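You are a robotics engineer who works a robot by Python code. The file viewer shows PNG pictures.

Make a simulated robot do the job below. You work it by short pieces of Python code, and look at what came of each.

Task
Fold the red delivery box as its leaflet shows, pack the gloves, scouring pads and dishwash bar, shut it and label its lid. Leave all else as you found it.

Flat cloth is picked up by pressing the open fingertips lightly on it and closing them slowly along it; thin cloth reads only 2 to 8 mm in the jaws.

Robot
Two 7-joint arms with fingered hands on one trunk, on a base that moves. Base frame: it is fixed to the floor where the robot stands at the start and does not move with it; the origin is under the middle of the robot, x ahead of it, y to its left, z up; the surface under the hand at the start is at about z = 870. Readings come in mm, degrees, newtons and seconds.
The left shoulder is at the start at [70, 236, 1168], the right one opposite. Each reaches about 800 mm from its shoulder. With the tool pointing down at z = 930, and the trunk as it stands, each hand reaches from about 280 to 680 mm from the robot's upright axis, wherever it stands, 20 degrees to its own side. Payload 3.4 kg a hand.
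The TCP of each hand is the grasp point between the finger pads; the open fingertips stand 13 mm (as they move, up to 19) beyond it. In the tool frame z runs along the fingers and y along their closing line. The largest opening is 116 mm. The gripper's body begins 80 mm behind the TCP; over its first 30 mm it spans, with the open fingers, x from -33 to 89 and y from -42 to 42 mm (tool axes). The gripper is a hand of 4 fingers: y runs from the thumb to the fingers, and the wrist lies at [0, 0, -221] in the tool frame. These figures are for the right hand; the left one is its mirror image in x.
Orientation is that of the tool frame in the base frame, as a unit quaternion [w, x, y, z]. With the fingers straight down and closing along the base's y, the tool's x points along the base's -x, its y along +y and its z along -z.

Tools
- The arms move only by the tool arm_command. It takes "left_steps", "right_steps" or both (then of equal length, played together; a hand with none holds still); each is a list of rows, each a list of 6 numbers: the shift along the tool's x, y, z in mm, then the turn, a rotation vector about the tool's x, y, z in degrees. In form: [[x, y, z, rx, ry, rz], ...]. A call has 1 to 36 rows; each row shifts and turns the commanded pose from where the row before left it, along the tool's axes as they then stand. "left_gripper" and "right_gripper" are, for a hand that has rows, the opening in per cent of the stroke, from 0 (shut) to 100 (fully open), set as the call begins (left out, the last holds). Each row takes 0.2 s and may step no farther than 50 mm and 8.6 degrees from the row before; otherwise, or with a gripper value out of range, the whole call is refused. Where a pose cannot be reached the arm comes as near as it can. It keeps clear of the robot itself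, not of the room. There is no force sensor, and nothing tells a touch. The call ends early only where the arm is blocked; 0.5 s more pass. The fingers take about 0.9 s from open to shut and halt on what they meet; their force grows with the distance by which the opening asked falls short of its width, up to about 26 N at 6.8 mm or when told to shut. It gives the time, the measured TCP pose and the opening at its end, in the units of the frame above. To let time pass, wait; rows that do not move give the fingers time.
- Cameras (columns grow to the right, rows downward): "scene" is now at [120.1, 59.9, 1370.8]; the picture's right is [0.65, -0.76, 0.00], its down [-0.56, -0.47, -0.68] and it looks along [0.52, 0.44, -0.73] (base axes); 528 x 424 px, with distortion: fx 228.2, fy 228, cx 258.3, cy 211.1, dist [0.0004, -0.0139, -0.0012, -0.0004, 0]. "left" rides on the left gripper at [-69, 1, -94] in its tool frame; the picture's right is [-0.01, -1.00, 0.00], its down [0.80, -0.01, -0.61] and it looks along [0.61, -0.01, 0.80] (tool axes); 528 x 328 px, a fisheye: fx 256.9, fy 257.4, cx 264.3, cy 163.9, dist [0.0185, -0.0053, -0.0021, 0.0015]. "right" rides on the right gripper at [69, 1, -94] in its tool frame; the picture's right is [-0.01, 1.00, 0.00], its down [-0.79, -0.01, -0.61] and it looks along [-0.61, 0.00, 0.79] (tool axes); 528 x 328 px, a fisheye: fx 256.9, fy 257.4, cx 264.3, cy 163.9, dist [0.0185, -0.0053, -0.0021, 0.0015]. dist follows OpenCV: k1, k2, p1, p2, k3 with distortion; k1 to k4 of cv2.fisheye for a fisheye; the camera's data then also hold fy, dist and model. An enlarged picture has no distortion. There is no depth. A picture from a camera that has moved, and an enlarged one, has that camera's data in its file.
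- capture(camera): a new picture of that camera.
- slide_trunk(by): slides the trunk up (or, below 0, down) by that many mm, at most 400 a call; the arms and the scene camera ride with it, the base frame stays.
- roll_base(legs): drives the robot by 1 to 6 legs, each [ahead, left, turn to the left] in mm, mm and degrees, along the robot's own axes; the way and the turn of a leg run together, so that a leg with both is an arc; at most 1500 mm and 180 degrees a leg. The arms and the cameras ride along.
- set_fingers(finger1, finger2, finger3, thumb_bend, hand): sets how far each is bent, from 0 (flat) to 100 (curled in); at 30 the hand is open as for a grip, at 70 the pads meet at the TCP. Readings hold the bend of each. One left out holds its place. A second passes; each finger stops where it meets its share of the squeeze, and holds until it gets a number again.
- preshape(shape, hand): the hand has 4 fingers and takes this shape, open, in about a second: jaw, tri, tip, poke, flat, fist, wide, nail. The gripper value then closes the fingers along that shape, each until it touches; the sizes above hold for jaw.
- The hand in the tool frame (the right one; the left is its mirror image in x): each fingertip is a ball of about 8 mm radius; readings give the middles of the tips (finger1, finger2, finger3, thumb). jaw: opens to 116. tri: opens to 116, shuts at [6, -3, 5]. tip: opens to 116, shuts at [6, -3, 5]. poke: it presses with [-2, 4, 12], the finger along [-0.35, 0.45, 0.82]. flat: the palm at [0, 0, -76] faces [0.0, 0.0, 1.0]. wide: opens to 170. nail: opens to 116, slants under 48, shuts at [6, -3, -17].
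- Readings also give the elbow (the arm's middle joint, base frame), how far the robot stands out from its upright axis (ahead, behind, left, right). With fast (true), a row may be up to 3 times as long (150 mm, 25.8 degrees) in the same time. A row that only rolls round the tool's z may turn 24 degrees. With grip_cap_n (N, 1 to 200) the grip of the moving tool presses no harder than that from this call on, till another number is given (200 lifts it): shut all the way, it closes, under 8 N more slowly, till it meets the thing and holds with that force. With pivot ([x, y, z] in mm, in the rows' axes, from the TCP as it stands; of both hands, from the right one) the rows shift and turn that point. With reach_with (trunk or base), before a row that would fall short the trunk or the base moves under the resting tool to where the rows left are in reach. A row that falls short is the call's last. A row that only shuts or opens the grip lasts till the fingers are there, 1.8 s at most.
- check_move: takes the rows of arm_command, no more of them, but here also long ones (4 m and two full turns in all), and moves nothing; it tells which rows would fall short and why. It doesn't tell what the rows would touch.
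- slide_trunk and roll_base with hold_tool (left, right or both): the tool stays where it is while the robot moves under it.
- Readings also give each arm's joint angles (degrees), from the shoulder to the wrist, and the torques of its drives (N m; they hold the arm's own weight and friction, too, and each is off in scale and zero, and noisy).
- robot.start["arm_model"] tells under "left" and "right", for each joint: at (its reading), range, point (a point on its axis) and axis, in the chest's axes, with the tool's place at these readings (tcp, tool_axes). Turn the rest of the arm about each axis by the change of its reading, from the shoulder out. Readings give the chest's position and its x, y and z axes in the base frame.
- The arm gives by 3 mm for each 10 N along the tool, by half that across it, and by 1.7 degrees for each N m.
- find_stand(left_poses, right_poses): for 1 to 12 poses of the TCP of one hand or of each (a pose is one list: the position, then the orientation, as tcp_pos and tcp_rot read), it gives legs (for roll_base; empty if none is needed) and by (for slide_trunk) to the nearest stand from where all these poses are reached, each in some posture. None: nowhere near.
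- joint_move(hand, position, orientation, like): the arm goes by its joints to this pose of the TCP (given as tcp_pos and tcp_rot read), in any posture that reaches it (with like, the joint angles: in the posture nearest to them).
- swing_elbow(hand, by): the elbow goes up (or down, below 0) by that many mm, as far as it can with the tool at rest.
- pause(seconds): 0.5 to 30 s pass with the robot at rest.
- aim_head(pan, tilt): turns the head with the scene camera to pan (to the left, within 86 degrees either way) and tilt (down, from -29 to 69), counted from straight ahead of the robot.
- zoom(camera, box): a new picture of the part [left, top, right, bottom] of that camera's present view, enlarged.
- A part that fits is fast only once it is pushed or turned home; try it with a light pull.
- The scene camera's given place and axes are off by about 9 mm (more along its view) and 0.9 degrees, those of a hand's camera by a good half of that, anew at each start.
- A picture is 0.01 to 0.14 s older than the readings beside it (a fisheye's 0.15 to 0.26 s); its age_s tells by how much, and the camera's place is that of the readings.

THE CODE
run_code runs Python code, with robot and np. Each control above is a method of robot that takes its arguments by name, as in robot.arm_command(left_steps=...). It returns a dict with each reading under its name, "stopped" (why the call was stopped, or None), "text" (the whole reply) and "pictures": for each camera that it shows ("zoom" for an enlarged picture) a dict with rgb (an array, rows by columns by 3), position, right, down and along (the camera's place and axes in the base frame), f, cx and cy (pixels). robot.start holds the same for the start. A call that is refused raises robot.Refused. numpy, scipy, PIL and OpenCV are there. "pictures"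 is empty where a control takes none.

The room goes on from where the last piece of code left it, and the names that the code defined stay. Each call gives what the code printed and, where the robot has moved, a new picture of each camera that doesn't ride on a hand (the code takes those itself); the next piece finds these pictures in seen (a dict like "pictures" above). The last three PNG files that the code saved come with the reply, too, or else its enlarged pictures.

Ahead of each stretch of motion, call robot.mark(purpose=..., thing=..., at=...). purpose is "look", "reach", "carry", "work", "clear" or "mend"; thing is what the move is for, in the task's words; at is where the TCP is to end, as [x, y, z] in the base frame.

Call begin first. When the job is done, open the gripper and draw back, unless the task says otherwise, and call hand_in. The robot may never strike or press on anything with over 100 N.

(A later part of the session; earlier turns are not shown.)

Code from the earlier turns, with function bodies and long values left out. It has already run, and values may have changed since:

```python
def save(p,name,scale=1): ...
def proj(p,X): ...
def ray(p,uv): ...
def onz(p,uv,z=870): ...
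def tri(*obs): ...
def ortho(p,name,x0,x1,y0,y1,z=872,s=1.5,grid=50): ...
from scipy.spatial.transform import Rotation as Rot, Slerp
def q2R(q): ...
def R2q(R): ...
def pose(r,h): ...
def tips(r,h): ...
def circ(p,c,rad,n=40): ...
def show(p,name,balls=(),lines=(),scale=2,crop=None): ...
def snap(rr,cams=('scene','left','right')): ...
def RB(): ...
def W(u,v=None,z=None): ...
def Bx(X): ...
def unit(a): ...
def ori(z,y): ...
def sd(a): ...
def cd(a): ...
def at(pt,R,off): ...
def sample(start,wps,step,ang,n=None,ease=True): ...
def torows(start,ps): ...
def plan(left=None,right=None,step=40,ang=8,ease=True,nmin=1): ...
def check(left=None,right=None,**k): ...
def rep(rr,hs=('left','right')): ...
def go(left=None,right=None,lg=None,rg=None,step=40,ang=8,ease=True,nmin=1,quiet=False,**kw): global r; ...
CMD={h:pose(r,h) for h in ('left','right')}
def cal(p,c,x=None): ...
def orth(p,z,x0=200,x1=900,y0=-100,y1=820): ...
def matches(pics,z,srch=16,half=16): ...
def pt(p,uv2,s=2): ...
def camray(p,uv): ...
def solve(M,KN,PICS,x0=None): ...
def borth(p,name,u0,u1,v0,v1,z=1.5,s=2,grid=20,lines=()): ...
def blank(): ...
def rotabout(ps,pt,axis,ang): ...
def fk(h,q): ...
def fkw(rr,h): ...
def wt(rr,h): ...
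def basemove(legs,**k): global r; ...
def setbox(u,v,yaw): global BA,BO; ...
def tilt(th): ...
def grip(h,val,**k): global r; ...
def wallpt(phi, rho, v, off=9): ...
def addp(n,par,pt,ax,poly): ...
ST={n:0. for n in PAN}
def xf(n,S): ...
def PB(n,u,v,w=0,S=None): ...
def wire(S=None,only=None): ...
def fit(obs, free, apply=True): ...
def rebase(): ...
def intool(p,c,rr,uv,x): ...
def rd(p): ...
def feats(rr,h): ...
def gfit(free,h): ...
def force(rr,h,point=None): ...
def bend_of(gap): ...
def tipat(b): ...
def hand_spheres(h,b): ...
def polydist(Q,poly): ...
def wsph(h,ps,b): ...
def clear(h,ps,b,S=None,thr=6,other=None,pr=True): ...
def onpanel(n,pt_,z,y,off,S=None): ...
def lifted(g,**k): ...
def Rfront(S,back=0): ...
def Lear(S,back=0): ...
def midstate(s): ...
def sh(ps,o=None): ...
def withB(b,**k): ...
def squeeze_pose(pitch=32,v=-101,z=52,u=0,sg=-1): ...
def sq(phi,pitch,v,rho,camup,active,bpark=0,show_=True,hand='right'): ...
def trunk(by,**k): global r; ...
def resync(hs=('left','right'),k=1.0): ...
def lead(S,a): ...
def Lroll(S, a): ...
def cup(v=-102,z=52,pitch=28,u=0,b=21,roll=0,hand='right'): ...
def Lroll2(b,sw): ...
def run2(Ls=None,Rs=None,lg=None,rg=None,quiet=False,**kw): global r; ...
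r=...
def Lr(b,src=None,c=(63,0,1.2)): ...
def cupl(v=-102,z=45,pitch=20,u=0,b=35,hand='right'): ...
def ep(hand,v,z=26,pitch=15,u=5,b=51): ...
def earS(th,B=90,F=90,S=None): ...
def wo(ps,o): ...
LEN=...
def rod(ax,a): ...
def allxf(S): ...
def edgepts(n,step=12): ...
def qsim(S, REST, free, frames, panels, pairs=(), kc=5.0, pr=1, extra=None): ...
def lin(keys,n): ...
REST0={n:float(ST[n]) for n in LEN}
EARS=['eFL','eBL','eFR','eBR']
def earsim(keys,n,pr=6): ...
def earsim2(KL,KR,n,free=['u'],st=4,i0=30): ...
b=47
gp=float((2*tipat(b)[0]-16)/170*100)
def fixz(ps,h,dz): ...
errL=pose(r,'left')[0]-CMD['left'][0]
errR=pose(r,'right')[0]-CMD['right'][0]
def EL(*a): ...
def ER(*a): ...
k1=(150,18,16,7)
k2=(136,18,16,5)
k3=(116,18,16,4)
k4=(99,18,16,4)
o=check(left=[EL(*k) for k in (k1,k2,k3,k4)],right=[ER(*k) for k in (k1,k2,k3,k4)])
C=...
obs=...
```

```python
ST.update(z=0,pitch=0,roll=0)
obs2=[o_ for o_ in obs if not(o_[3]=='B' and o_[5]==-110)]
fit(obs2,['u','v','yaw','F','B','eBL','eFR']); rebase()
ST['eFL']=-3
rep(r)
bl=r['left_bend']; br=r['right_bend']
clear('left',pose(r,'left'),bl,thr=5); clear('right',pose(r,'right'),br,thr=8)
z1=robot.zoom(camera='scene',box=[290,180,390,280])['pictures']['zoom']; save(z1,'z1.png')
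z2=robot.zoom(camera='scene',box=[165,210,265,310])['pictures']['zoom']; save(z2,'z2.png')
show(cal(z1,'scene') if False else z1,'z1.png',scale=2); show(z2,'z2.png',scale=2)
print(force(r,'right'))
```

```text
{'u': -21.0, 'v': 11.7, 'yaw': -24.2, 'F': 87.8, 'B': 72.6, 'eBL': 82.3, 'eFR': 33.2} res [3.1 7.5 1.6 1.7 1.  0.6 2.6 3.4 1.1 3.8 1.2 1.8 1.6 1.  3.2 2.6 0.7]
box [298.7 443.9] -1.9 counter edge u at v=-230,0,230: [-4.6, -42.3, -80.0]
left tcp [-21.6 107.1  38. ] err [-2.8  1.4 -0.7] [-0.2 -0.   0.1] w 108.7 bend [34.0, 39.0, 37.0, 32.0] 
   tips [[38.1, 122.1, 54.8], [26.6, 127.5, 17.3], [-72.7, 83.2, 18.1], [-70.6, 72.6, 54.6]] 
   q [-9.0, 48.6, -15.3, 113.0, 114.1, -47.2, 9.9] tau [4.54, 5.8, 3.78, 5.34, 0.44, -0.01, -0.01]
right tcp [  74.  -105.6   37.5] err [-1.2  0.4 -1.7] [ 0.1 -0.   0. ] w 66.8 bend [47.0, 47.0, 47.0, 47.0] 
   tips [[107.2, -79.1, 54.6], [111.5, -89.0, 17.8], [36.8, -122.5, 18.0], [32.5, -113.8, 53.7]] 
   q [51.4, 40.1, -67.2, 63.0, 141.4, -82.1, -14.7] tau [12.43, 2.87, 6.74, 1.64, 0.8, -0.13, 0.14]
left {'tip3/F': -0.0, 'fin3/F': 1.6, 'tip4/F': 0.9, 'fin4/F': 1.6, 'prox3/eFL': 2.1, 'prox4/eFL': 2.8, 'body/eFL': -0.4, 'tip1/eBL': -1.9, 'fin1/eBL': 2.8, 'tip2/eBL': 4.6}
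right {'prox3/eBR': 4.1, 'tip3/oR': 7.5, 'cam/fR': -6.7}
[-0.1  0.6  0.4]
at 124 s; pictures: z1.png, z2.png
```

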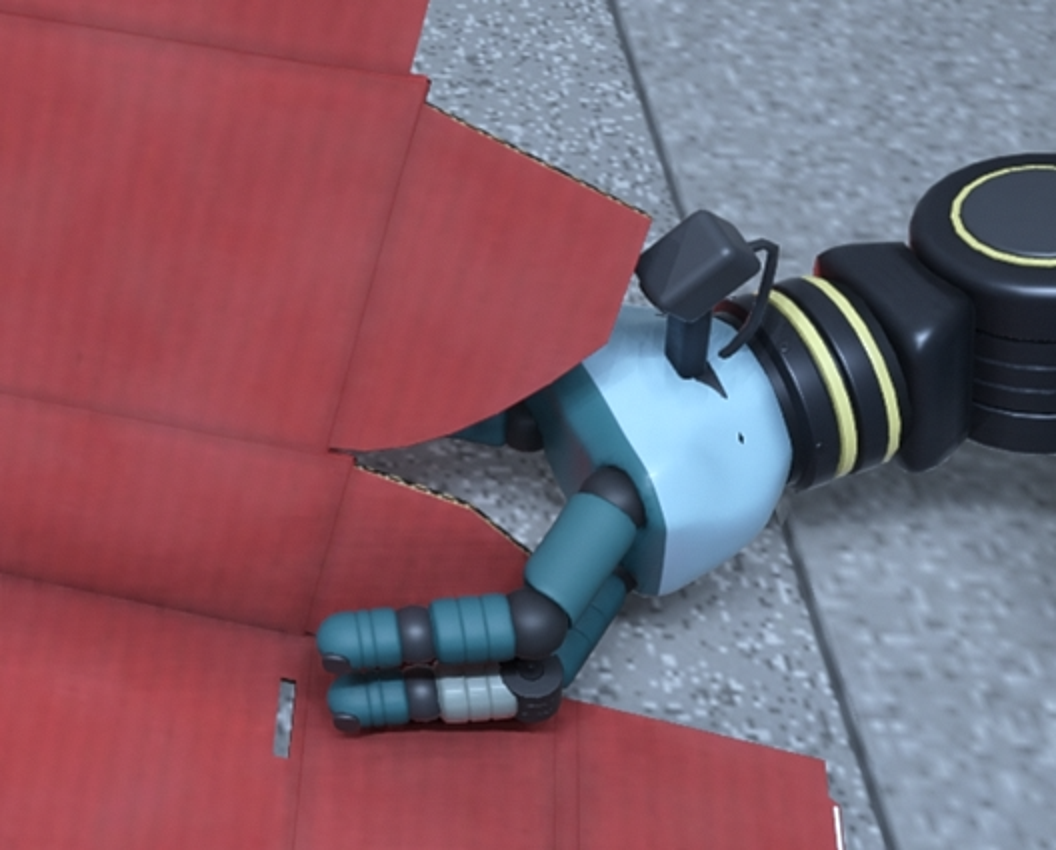

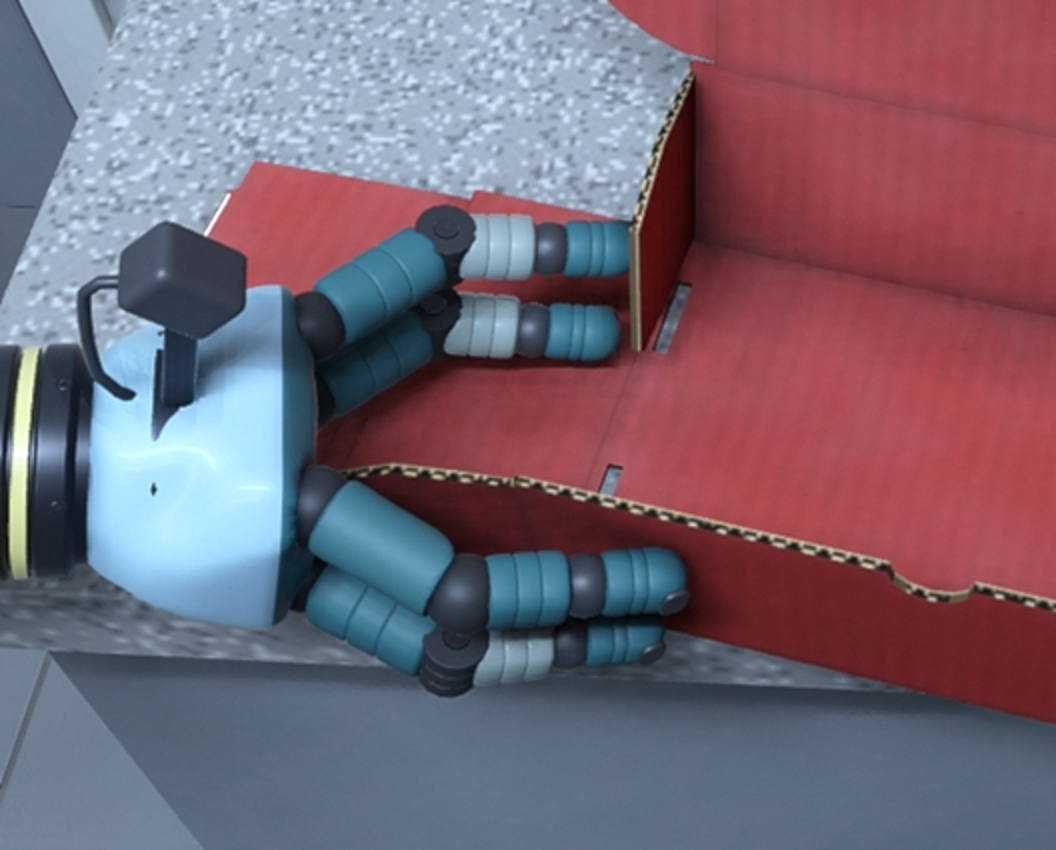

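```python
p0,R0=CMD['right']; zt=RB().T@R0[:,2]; hz=unit([zt[0],zt[1],0]); yv=np.array([hz[1],-hz[0],0])
R1=ori(hz*cd(21)+[0,0,-sd(21)],yv)@Rot.from_euler('z',-5,degrees=True).as_matrix()
t3=np.array([-19,-41.4,5.]); t2=np.array([-19,41.4,5.])
pr=lambda z: at([42,-143,z],R1,t3)
print('tip2',Bx(pr(10.3)[0]+R1@t2).round(1))
for B in (61,72): clear('right',pr(10.3),47,withB(B),thr=6)
ST2=dict(ST); ST2.update(F=76,B=63,eBL=41,eFL=-5)
for v in (175,150): clear('left',ep('left',v,18,16,3),0,ST2,thr=4)
Lb=(CMD['left'][0]-CMD['left'][1][:,2]*75+[0,0,-12],CMD['left'][1])
for f in (0,.3,.6,1): clear('left',(CMD['left'][0]*(1-f)+Lb[0]*f,Lb[1]),5,ST2,thr=2)
print(Bx(Lb[0]).round())
o=check(left=[Lb,ep('left',185,22,16,3),ep('left',150,18,16,3),ep('left',99,18,16,3)],right=[pr(10)])
```

```text
tip2 [ 116.2 -106.8   17. ]
right {'tip1/B': 5.1, 'tip3/oR': -0.0, 'fin3/oR': 1.5, 'tip3/counter': 2.3, 'fin3/counter': 3.8}
right {'tip3/oR': -0.0, 'fin3/oR': 1.5, 'tip3/counter': 2.3, 'fin3/counter': 3.8}
left {}
left {'fin3/eFL': 0.1, 'tip4/eFL': -0.8, 'fin4/eFL': -5.0}
left {'fin4/F': 1.1, 'prox3/eFL': -11.7, 'fin4/eFL': -0.9, 'prox4/eFL': -4.5, 'body/eFL': -3.7, 'tip1/eBL': -7.4, 'fin1/eBL': -9.5, 'fin2/eBL': 0.8}
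left {'tip1/eBL': 1.0}
left {}
left {}
[-48. 172.  47.]
9 rows: every row is in reach
left fingertips at the last pose, as now bent (base frame): [[354.0, 530.0, 924.0], [350.0, 540.0, 887.0], [254.0, 543.0, 886.0], [250.0, 533.0, 923.0]]
right fingertips at the last pose, as now bent (base frame): [[402.0, 344.0, 922.0], [410.0, 333.0, 887.0], [335.0, 299.0, 880.0], [327.0, 311.0, 915.0]]
at 124 s; pictures: scene
```

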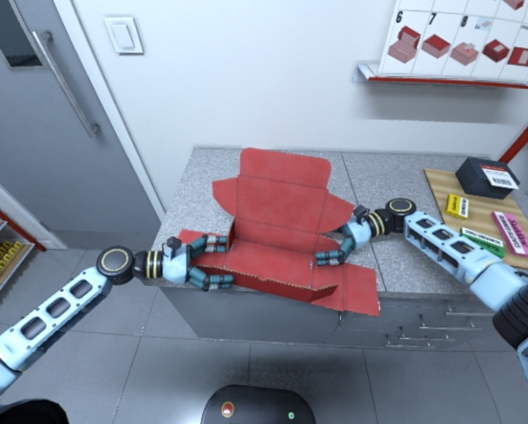

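```python
robot.mark(purpose='mend',thing='red delivery box (hold it down)',at=[float(x) for x in pr(10.3)[0]])
go(right=[pr(16),pr(5.5)],step=9,ease=False)
print(force(r,'right',t3))
P=snap(r); C={c:cal(P[c],c) for c in P}
for c in C: show(C[c],c+'.png',lines=wire())
```

```text
t 125.9 rows 4
right tcp [  75.4 -124.1   31. ] err [-1.3 -0.4  2.7] [0.1 0.9 0. ] w 67.2 bend [47.0, 47.0, 47.0, 47.0] 
   tips [[106.1, -95.8, 49.9], [114.2, -107.2, 14.1], [40.7, -142.9, 8.9], [32.8, -132.7, 43.6]] 
   q [52.0, 42.2, -67.1, 64.4, 137.6, -82.0, -17.7] tau [7.23, 4.05, 2.45, -0.75, -2.34, 0.82, -0.42]
[  0.2   0.1 -14.9]
at 126 s; pictures: scene, scene.png, left.png, right.png
```

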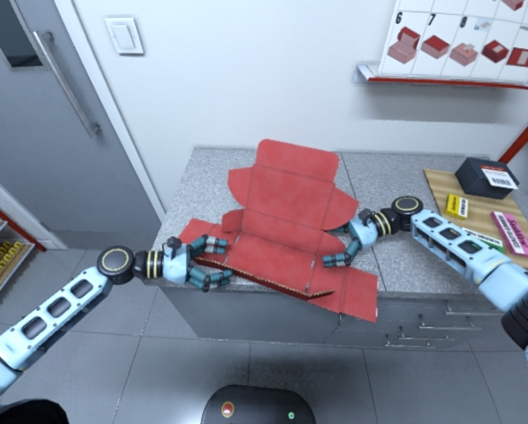

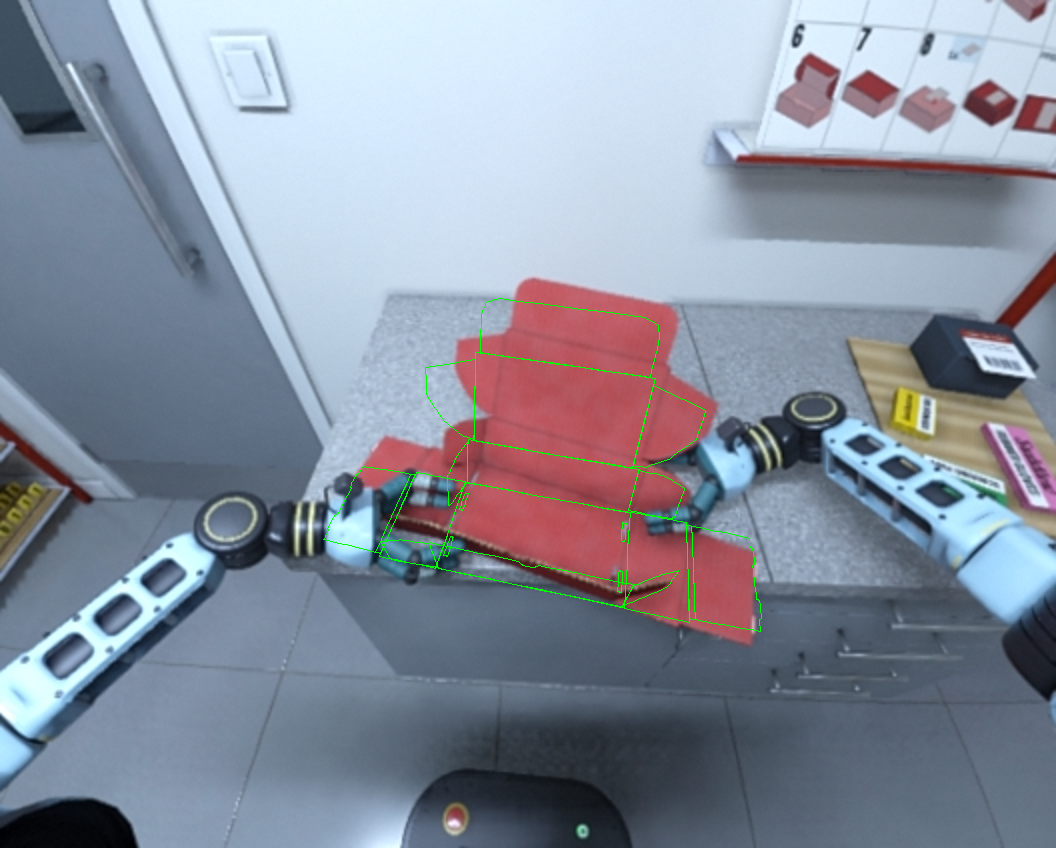

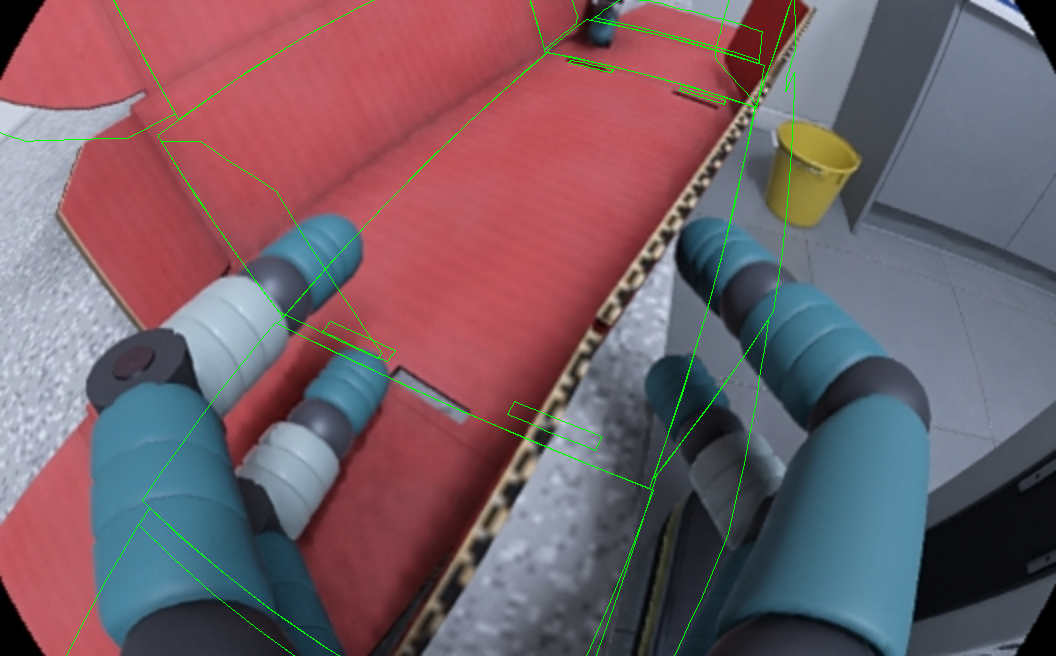

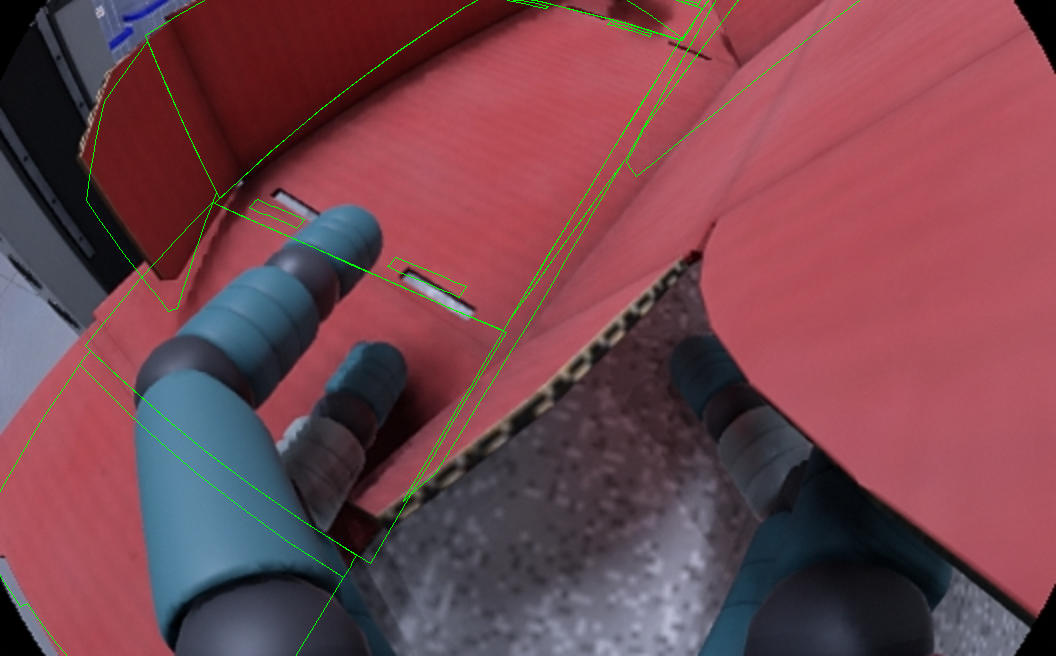

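```python
ST.update(yaw=-7,u=15,F=75,B=61,eBL=40,eFL=-5,eFR=33,eBR=0)
obs=[(C['scene'],(751,644),2,'iR',-58,-263),(C['scene'],(751,552),2,'iR',58,-263),(C['scene'],(386,437),2,'iL',58,263),
(C['left'],(431,394),2,'base',-33,106.2),(C['left'],(696,100),2,'base',-33,-106.2),(C['left'],(590,64),2,'base',33,-106.2),(C['right'],(438,294),2,'base',33,-106.2),(C['right'],(689,50),2,'base',33,106.2),
(C['right'],(94,313),2,'oR',-64,-185.5),
(C['left'],(132,105),2,'B',135,110),(C['left'],(59,213),2,'eBL',118,169),(C['left'],(601,327),2,'F',-135,110),
(C['right'],(166,18),2,'F',-135,-110),(C['right'],(81,155),2,'eFR',-118,-169),(C['right'],(694,257),2,'B',135,-110),
(C['scene'],(522,281),2,'tuck',316,93),(C['scene'],(675,309),2,'tuck',316,-93),(C['scene'],(667,585),2,'eFR',-118,-169)]
fit(obs,['u','v','yaw','F','B','eBL','eFR']); rebase()
for c in C: show(C[c],c+'.png',lines=wire())
rep(r)
clear('left',pose(r,'left'),r['left_bend'],thr=8); clear('right',pose(r,'right'),r['right_bend'],thr=8)
```

```text
{'u': 20.3, 'v': 1.7, 'yaw': -8.4, 'F': 75.9, 'B': 61.2, 'eBL': 46.2, 'eFR': 29.5} res [1.5 3.  1.8 0.9 3.1 3.4 2.7 2.1 2.6 2.4 1.7 0.6 0.6 1.7 0.9 3.8 8.9 5. ]
box [319.1 444.9] -10.3 counter edge u at v=-230,0,230: [8.3, -65.1, -138.5]
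left tcp [-57.2  98.1  37.9] err [-3.4  0.9 -0.8] [-0.1 -0.2 -0.1] w 66.9 bend [47.0, 47.0, 47.0, 47.0] 
   tips [[-18.1, 112.6, 55.7], [-22.7, 120.4, 18.6], [-91.2, 76.2, 17.7], [-87.0, 67.9, 54.7]] 
   q [-8.7, 48.4, -15.5, 112.7, 114.0, -47.4, 9.8] tau [4.27, 6.26, 3.76, 5.09, 0.48, 0.04, 0.06]
right tcp [  72.8 -116.4   31. ] err [-1.3 -0.6  2.7] [-0.1  0.9  0. ] w 67.2 bend [47.0, 47.0, 47.0, 47.0] 
   tips [[99.1, -84.0, 49.9], [108.7, -94.1, 14.1], [41.3, -140.1, 8.9], [32.0, -131.2, 43.6]] 
   q [52.0, 42.2, -67.1, 64.4, 137.6, -82.0, -17.7] tau [7.23, 4.05, 2.45, -0.75, -2.34, 0.82, -0.42]
left {'tip4/F': 0.9, 'fin4/F': 4.6, 'prox2/eFL': 1.7, 'body/eFL': 3.3, 'tip2/oL': 8.0}
right {'tip1/B': -0.4, 'fin1/B': 1.9, 'tip1/lid': 5.5, 'fin1/lid': 3.8, 'fin3/eBR': 7.7, 'tip3/oR': -1.6, 'fin3/oR': -0.1, 'fin1/fR': 7.3, 'tip2/counter': 6.3, 'tip3/counter': 0.7, 'fin3/counter': 2.2}
at 126 s; pictures: scene.png, left.png, right.png
```

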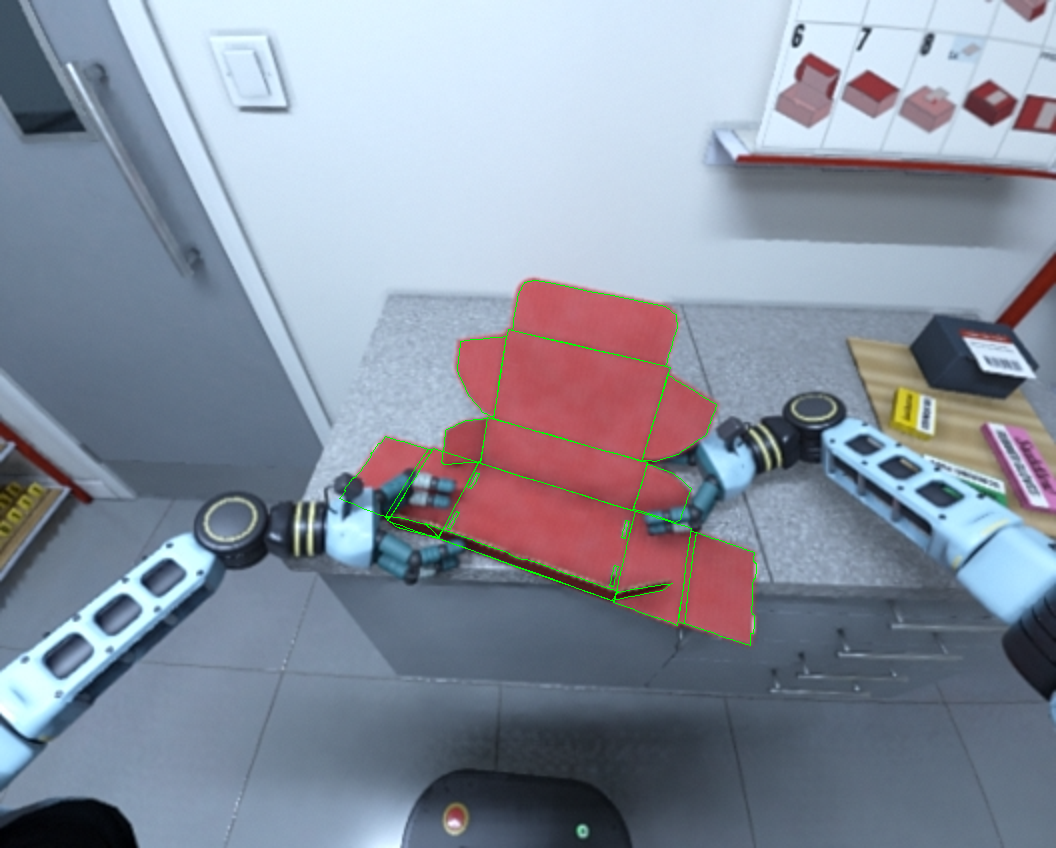

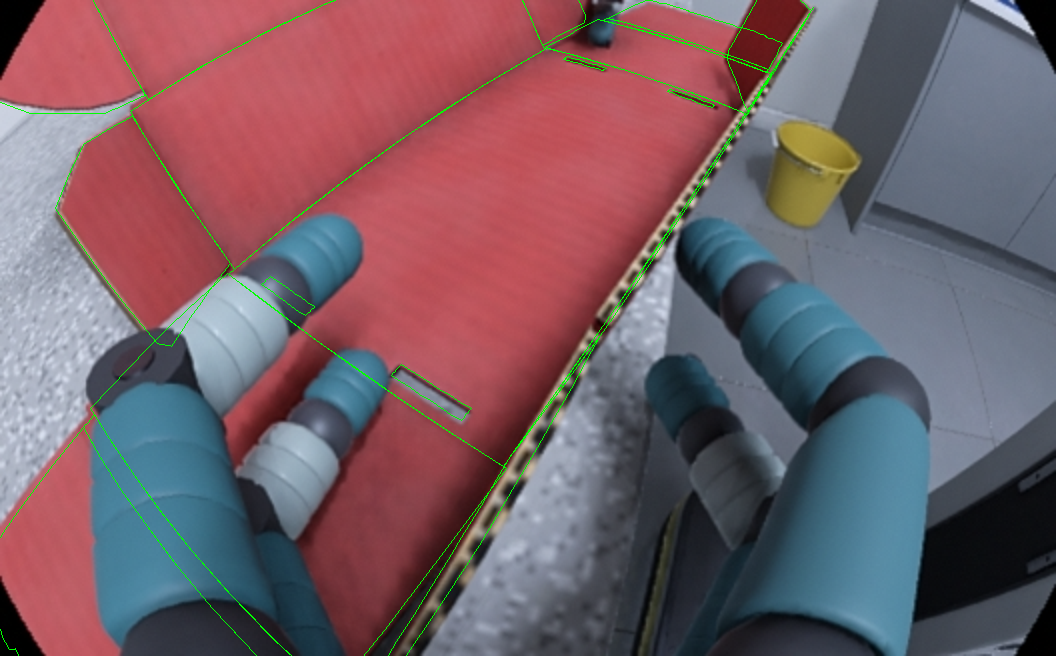

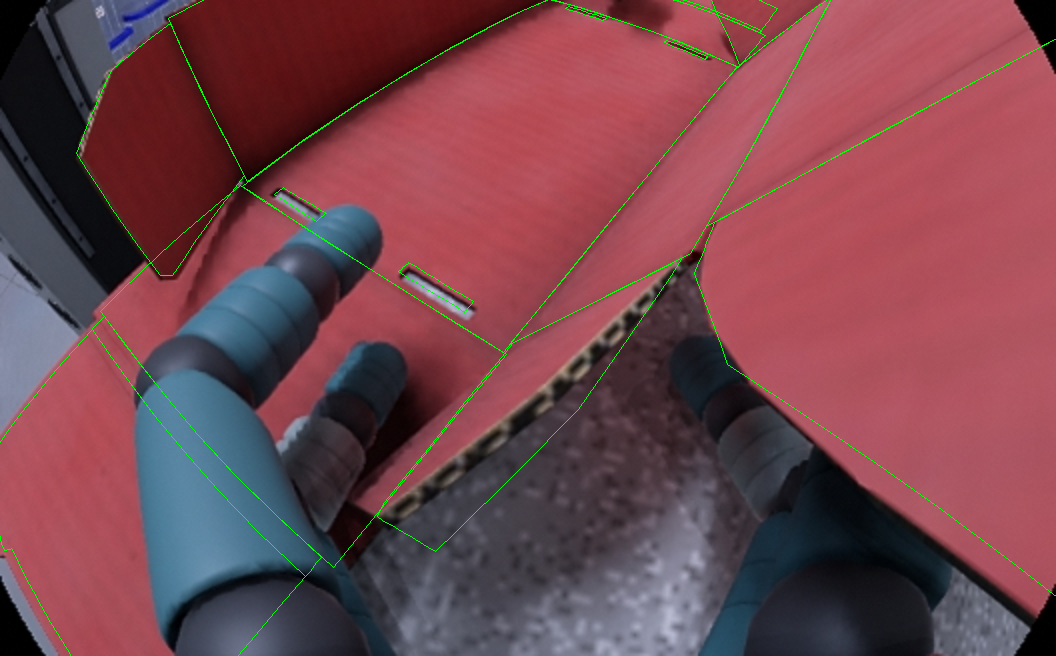

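```python
ST.update(eBR=9,eBL=44,eFL=-6); REST0={n:float(ST[n]) for n in LEN}
L0=CMD['left']; La=(L0[0]+RB()@np.array([-8,95,6.]),L0[1]); Lb=ep('left',190,22,16,-2)
PP=plan(left=[La,Lb],step=22,ang=6)['left']; print(len(PP))
for i,q in enumerate(PP): 
    bb=max(0,47-i*9.)
    o=clear('left',q,bb,thr=3,pr=False); print(i,bb,{k[0]+'/'+k[1]:v for k,v in o.items()})
K=[(175,18,16,-2,0),(156,18,16,-4,0),(152,18,16,-6,20),(136,18,16,-3,47),(120,18,16,3,47),(99,18,16,3,47)]
fr=[[('left',ep('left',*a[:4]),a[4]),('right',pose(r,'right'),47)] for a in lin(K,[5,8,16,10,14])]
S1,R1_,o1=qsim(ST,REST0,['F','B','eFL','eBL'],fr,['F','B','fL','eFL','eBL'],[('eFL','floor'),('eBL','floor')],pr=4)
o=check(left=[La,Lb]+[ep('left',*k[:4]) for k in K[1:]])
```

```text
12
0 47.0 {'tip4/F': -2.2, 'fin4/F': 1.4}
1 38.0 {}
2 29.0 {}
3 20.0 {}
4 11.0 {}
5 2.0 {}
6 0 {}
7 0 {}
8 0 {}
9 0 {}
10 0 {}
11 0 {}
0 {'F': 76, 'B': 62, 'eFL': -6, 'eBL': 44} {}
4 {'F': 76, 'B': 62, 'eFL': -1, 'eBL': 44} {}
8 {'F': 77, 'B': 62, 'eFL': 2, 'eBL': 44} {'l:fin4/eFL': 0.1}
12 {'F': 78, 'B': 62, 'eFL': 11, 'eBL': 44} {'l:fin4/eFL': 0.1}
16 {'F': 79, 'B': 63, 'eFL': 17, 'eBL': 50} {'l:fin4/eFL': 0.2, 'l:tip1/eBL': 0.2}
20 {'F': 84, 'B': 65, 'eFL': 23, 'eBL': 62} {'l:tip4/eFL': 0.6, 'l:tip1/eBL': 0.5}
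24 {'F': 90, 'B': 64, 'eFL': 39, 'eBL': 72} {'l:tip4/eFL': 1.2, 'l:tip1/eBL': 0.8}
28 {'F': 91, 'B': 63, 'eFL': 64, 'eBL': 80} {'l:tip4/eFL': 2.3, 'l:tip1/eBL': 0.8}
32 {'F': 77, 'B': 62, 'eFL': 87, 'eBL': 88} {'l:tip4/eFL': 1.4, 'l:tip1/eBL': 1.0}
36 {'F': 74, 'B': 62, 'eFL': 97, 'eBL': 96} {'l:tip4/eFL': 1.4, 'l:tip1/eBL': 1.2}
40 {'F': 71, 'B': 62, 'eFL': 105, 'eBL': 105} {'r:tip1/B': 0.2, 'l:tip4/eFL': 1.4, 'l:tip1/eBL': 1.3}
44 {'F': 69, 'B': 62, 'eFL': 113, 'eBL': 113} {'r:tip1/B': 0.4, 'l:tip4/eFL': 1.4, 'l:tip1/eBL': 1.4}
48 {'F': 68, 'B': 62, 'eFL': 119, 'eBL': 120} {'r:tip1/B': 0.5, 'l:tip4/eFL': 1.4, 'l:tip1/eBL': 1.4}
52 {'F': 67, 'B': 62, 'eFL': 125, 'eBL': 130} {'r:tip1/B': 0.2, 'l:tip4/eFL': 1.3, 'l:tip2/eBL': 2.8}
53 {'F': 68, 'B': 62, 'eFL': 127, 'eBL': 133} {'r:tip1/B': 0.2, 'l:tip3/eFL': 0.7, 'l:tip4/eFL': 0.9, 'l:tip2/eBL': 2.7}
11 rows: every row is in reach
left fingertips at the last pose, as now bent (base frame): [[377.0, 525.0, 924.0], [379.0, 535.0, 887.0], [298.0, 549.0, 887.0], [296.0, 539.0, 924.0]]
at 126 s; pictures: scene
```

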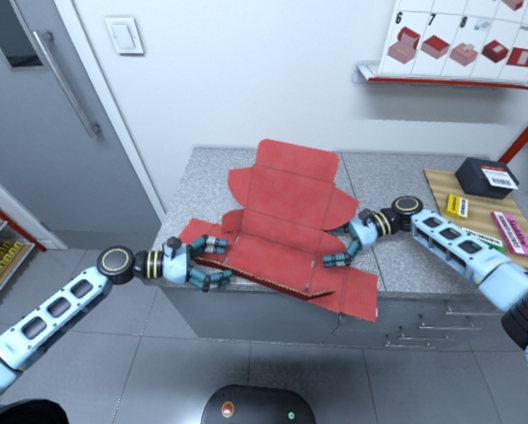

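```python
Lc=ep('left',172,19,16,-3)
robot.mark(purpose='mend',thing='left ears of the red delivery box',at=[float(x) for x in Lc[0]])
Rp=(CMD['right'][0]+[0,0,-4.5],CMD['right'][1])
Ls=plan(left=[La,Lb,Lc],step=24,ang=6)['left']
run2(Ls=Ls,Rs=[Rp]*len(Ls),lg=100)
print(force(r,'right',t3))
P=snap(r); C={c:cal(P[c],c) for c in P}
for c in ('scene','left'): show(C[c],c+'.png',lines=wire())
```

```text
t 129.7 rows 13
left tcp [ -5.  170.9  37.2] err [-2.  -0.7 -1.4] [0.2 0.1 0.1] w 168.4 bend [0.0, 0.0, 0.0, 5.0] 
   tips [[89.8, 178.4, 59.8], [89.8, 189.6, 22.6], [-100.9, 190.2, 23.2], [-97.6, 177.0, 58.7]] 
   q [37.6, 32.2, -30.0, 56.1, 114.7, -100.4, -9.8] tau [9.4, 4.56, 3.02, 4.42, 0.62, -0.17, -0.02]
right tcp [  72.8 -115.2   31. ] err [-1.3  0.6  7.2] [-0.5  1.5  0.1] w 67.1 bend [47.0, 47.0, 47.0, 47.0] 
   tips [[99.3, -82.6, 49.3], [108.5, -93.0, 13.5], [41.0, -139.0, 9.5], [32.1, -129.9, 44.2]] 
   q [52.2, 41.8, -67.2, 63.6, 137.6, -82.6, -17.1] tau [3.72, 4.73, -0.04, -1.46, -4.14, 1.48, -0.75]
[ -0.    0.7 -24.2]
at 130 s; pictures: scene, scene.png, left.png
```

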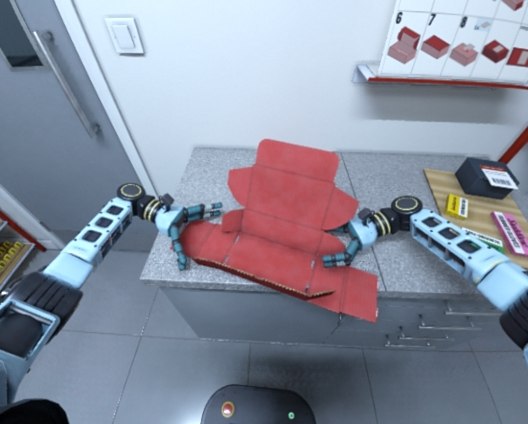

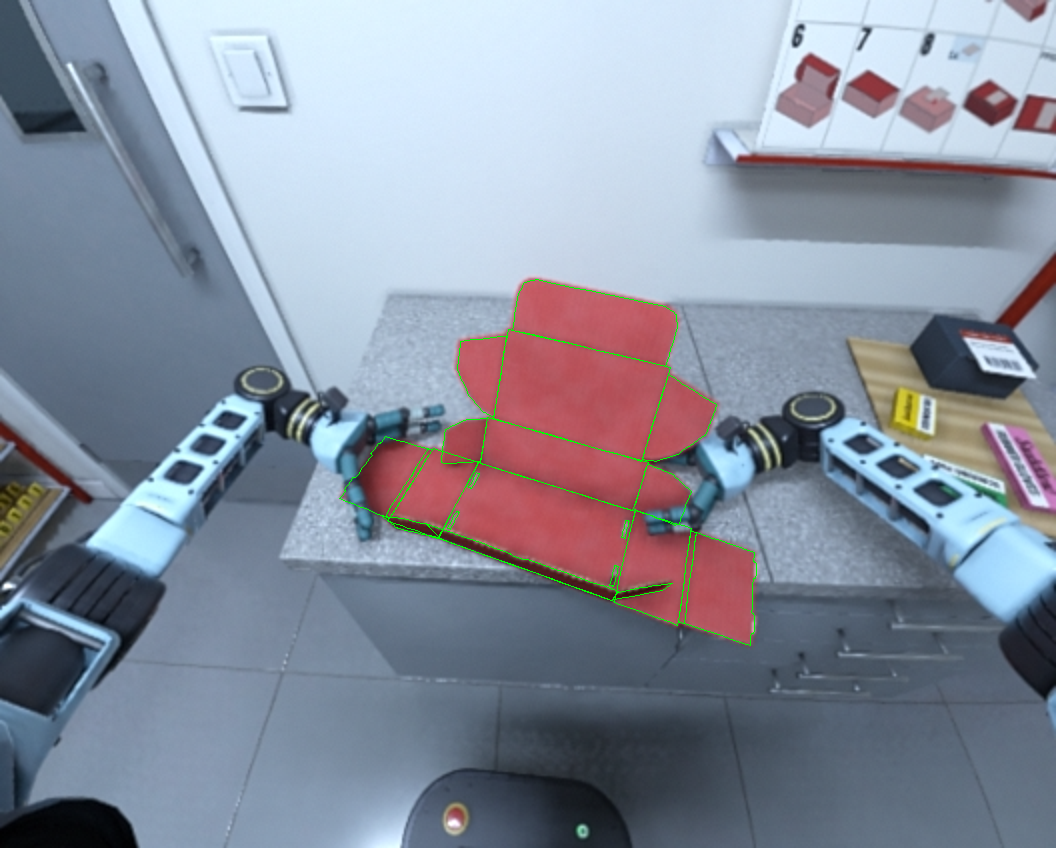

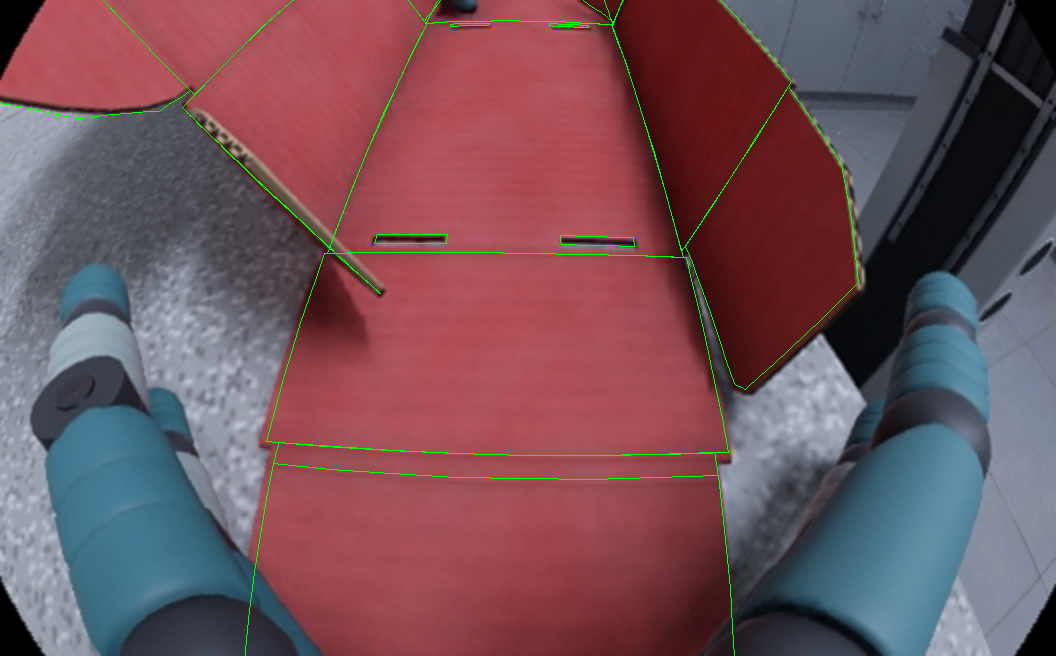

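```python
eL=pose(r,'left')[0]-CMD['left'][0]
def EL(*a): return wo(ep('left',*a),-0.8*eL)
robot.mark(purpose='work',thing='left ears of the red delivery box',at=[float(x) for x in EL(100,18,16,3)[0]])
go(left=[EL(153,17,16,-7)],step=10,quiet=True)
go(left=[EL(148,17,16,-7),EL(136,18,16,-3)],lg=gp,step=3.5,ease=False,grip_cap_n=7.5)
print(force(r,'right',t3))
P=snap(r); C={c:cal(P[c],c) for c in P}
for c in ('scene','left'): show(C[c],c+'.png',lines=wire(only=['base','oL','oR','iR']))
```

```text
t 132.3 rows 6
left tcp [ -3.1 136.2  37.5] err [-1.7  0.1 -1.3] [-0.   0.1  0.2] w 137.8 bend [29.0, 45.0, 24.0, 4.0] 
   tips [[64.8, 128.0, 55.1], [41.7, 135.5, 17.1], [-74.9, 139.7, 18.2], [-92.1, 139.8, 57.8]] 
   q [34.4, 31.2, -30.0, 63.4, 114.1, -95.8, -5.9] tau [8.81, 2.71, 3.3, 5.28, 0.73, -0.11, 0.03]
[ -0.1   0.9 -24. ]
at 132 s; pictures: scene, scene.png, left.png
```

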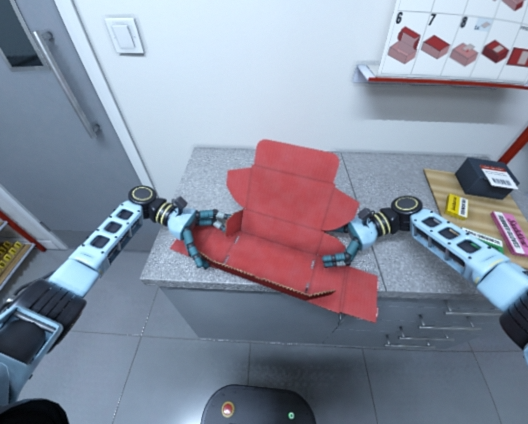

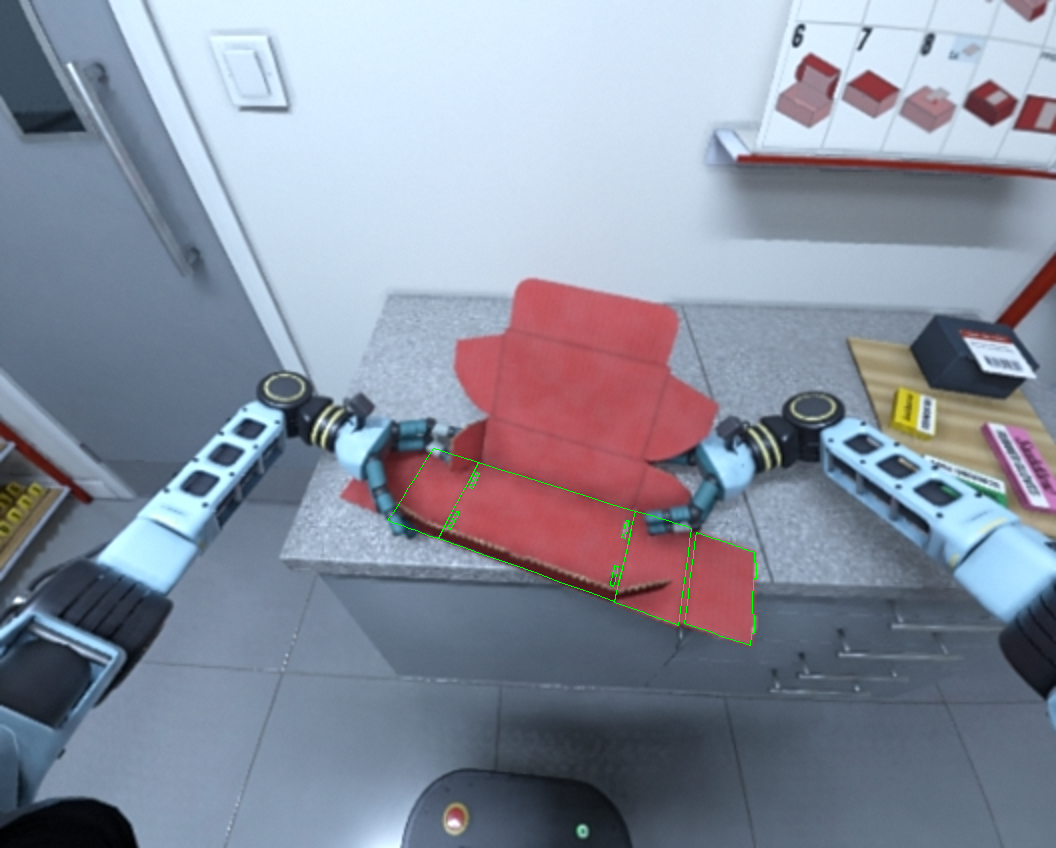

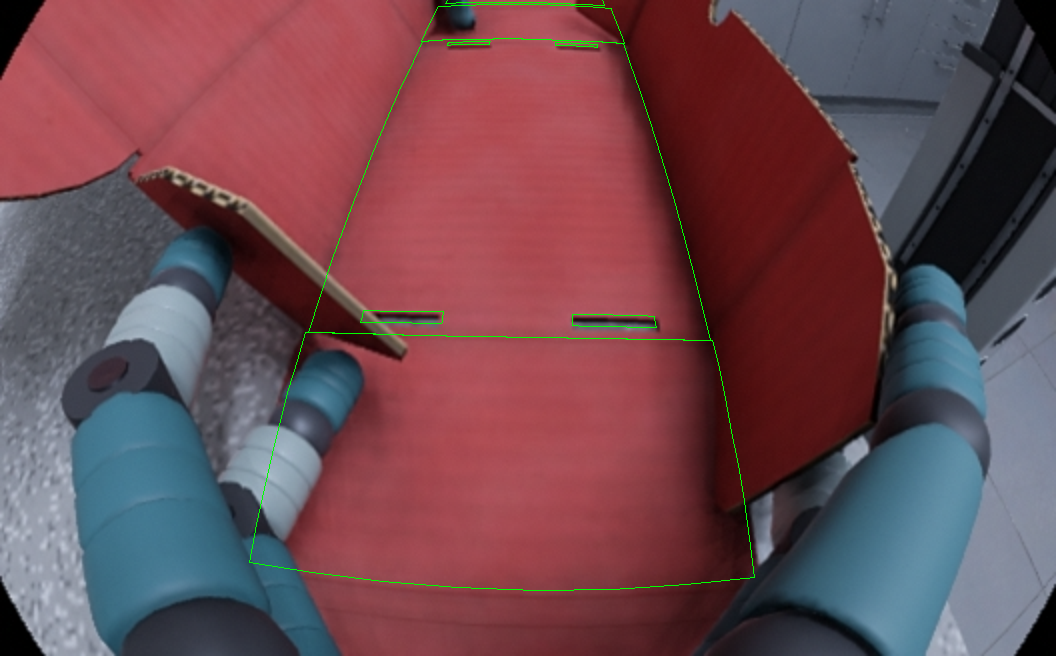

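```python
go(left=[EL(141,18,16,-2),EL(141,18,16,0),EL(136,18,16,1)],lg=gp-1,step=2.5,ease=False,grip_cap_n=200)
print(force(r,'right',t3))
P=snap(r); C={c:cal(P[c],c) for c in P}
for c in ('scene','left'): show(C[c],c+'.png',lines=wire(only=['base','oL','oR','iR']))
```

```text
t 135.7 rows 5
left tcp [  0.3 137.5  38. ] err [-2.3  1.4 -0.8] [ 0.1 -0.1  0.1] w 65.6 bend [48.0, 48.0, 47.0, 48.0] 
   tips [[39.6, 127.8, 55.5], [40.3, 138.5, 18.4], [-41.6, 137.4, 18.8], [-39.9, 128.3, 55.1]] 
   q [36.0, 31.3, -31.9, 61.9, 115.3, -95.5, -6.6] tau [9.61, 2.55, 3.8, 4.92, 0.84, 0.25, 0.1]
[  0.2  -0.1 -22.7]
at 136 s; pictures: scene, scene.png, left.png
```

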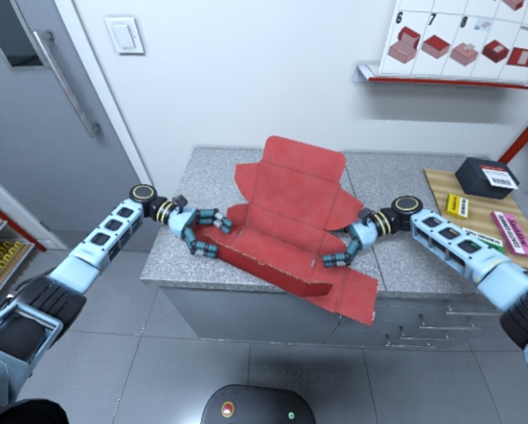

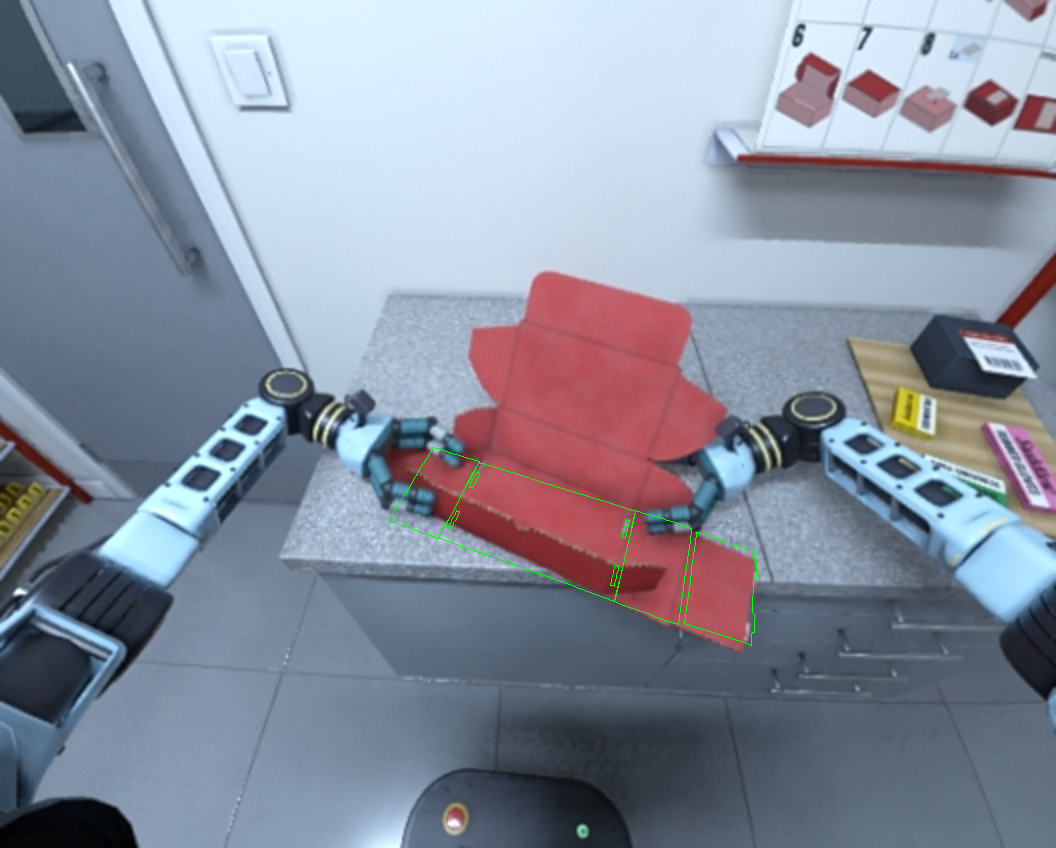

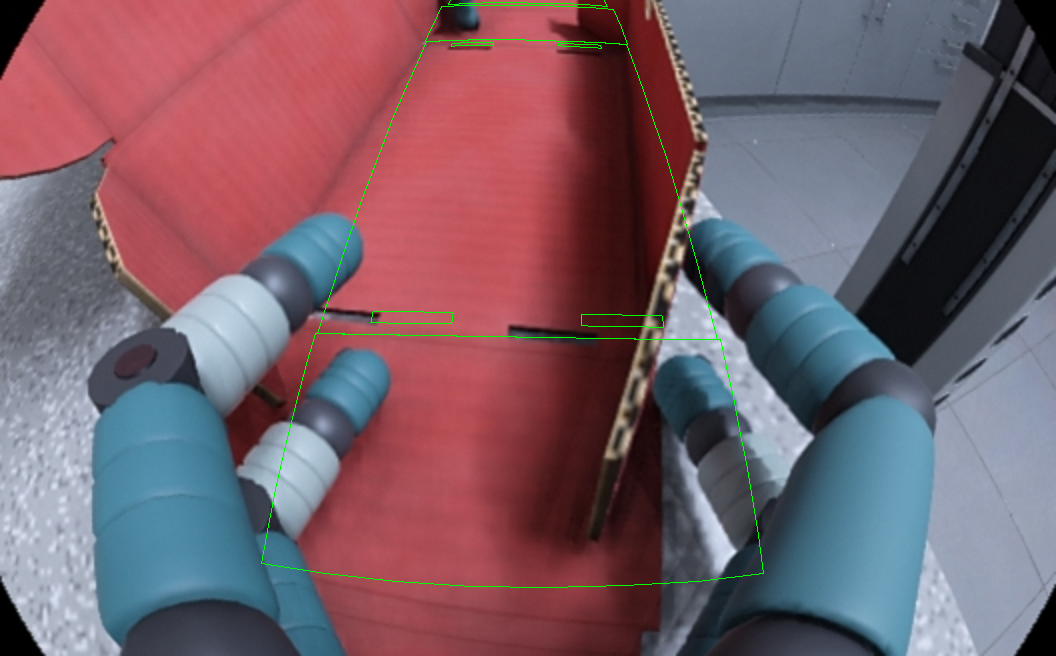

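```python
ST.update(yaw=-5,u=12,F=97,B=61,eBL=36,eFL=15,eFR=20,eBR=9)
obs=[(C['scene'],(742,650),2,'iR',-58,-263),(C['scene'],(753,558),2,'iR',58,-263),
(C['left'],(510,331),2,'base',-20,106.2),(C['left'],(379,316),2,'base',20,106.2),(C['left'],(579,51),2,'base',-33,-106.2),(C['left'],(467,49),2,'base',33,-106.2),(C['left'],(660,631),2,'oL',-64,185.5),
(C['left'],(103,160),2,'B',135,110),(C['left'],(116,272),2,'eBL',118,169),(C['left'],(701,146),2,'F',-135,110),(C['left'],(611,462),2,'eFL',-118,169),(C['left'],(593,539),2,'eFL',-70,169),
(C['scene'],(540,274),2,'tuck',316,93),(C['scene'],(689,311),2,'tuck',316,-93),(C['scene'],(662,568),2,'eFR',-118,-169)]
fit(obs,['u','v','yaw','F','B','eBL','eFL','eFR']); rebase()
for c in C: show(C[c],c+'.png',lines=wire())
rep(r)
clear('left',pose(r,'left'),r['left_bend'],thr=8); clear('right',pose(r,'right'),r['right_bend'],thr=8)
```

```text
{'u': 12.7, 'v': 4.3, 'yaw': -5.1, 'F': 92.9, 'B': 60.7, 'eBL': 48.6, 'eFL': 15.8, 'eFR': 31.9} res [2.1 1.3 0.8 2.1 2.8 2.7 2.7 5.3 1.1 1.  0.5 0.6 4.3 6.  2.9]
box [332.3 446.9] -15.4 counter edge u at v=-230,0,230: [14.8, -81.8, -178.4]
left tcp [-24.1 131.6  38. ] err [-2.4  1.2 -0.8] [ 0.1 -0.1  0.1] w 65.6 bend [48.0, 48.0, 47.0, 48.0] 
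   tips [[15.9, 125.4, 55.5], [15.6, 136.1, 18.4], [-65.9, 127.7, 18.8], [-63.3, 118.8, 55.1]] 
   q [36.0, 31.3, -31.9, 61.9, 115.3, -95.5, -6.6] tau [9.61, 2.55, 3.8, 4.92, 0.84, 0.25, 0.1]
right tcp [  70.6 -113.5   30.9] err [-1.2  0.6  7.1] [-0.5  1.6 -0.3] w 66.7 bend [47.0, 47.0, 47.0, 47.0] 
   tips [[95.5, -79.5, 49.6], [104.4, -88.4, 13.4], [40.9, -139.9, 9.4], [31.3, -131.6, 44.2]] 
   q [52.2, 41.9, -67.2, 63.7, 137.7, -82.5, -17.1] tau [4.13, 4.66, 0.58, -1.61, -3.91, 1.28, -0.78]
left {'tip4/F': -0.6, 'fin4/F': 5.6, 'tip3/eFL': -1.0, 'fin3/eFL': 2.3, 'tip4/eFL': -4.2, 'fin4/eFL': -0.8, 'fin2/eBL': 0.2}
right {'tip1/B': -4.7, 'fin1/B': -2.1, 'tip1/lid': 6.1, 'fin1/lid': 1.8, 'fin3/eBR': -3.0, 'prox3/eBR': 5.4, 'tip3/oR': -1.2, 'fin3/oR': 0.3, 'fin1/fR': 7.2, 'tip2/counter': 5.6, 'fin2/counter': 7.3, 'tip3/counter': 1.1, 'fin3/counter': 2.6}
at 136 s; pictures: scene.png, left.png, right.png
```

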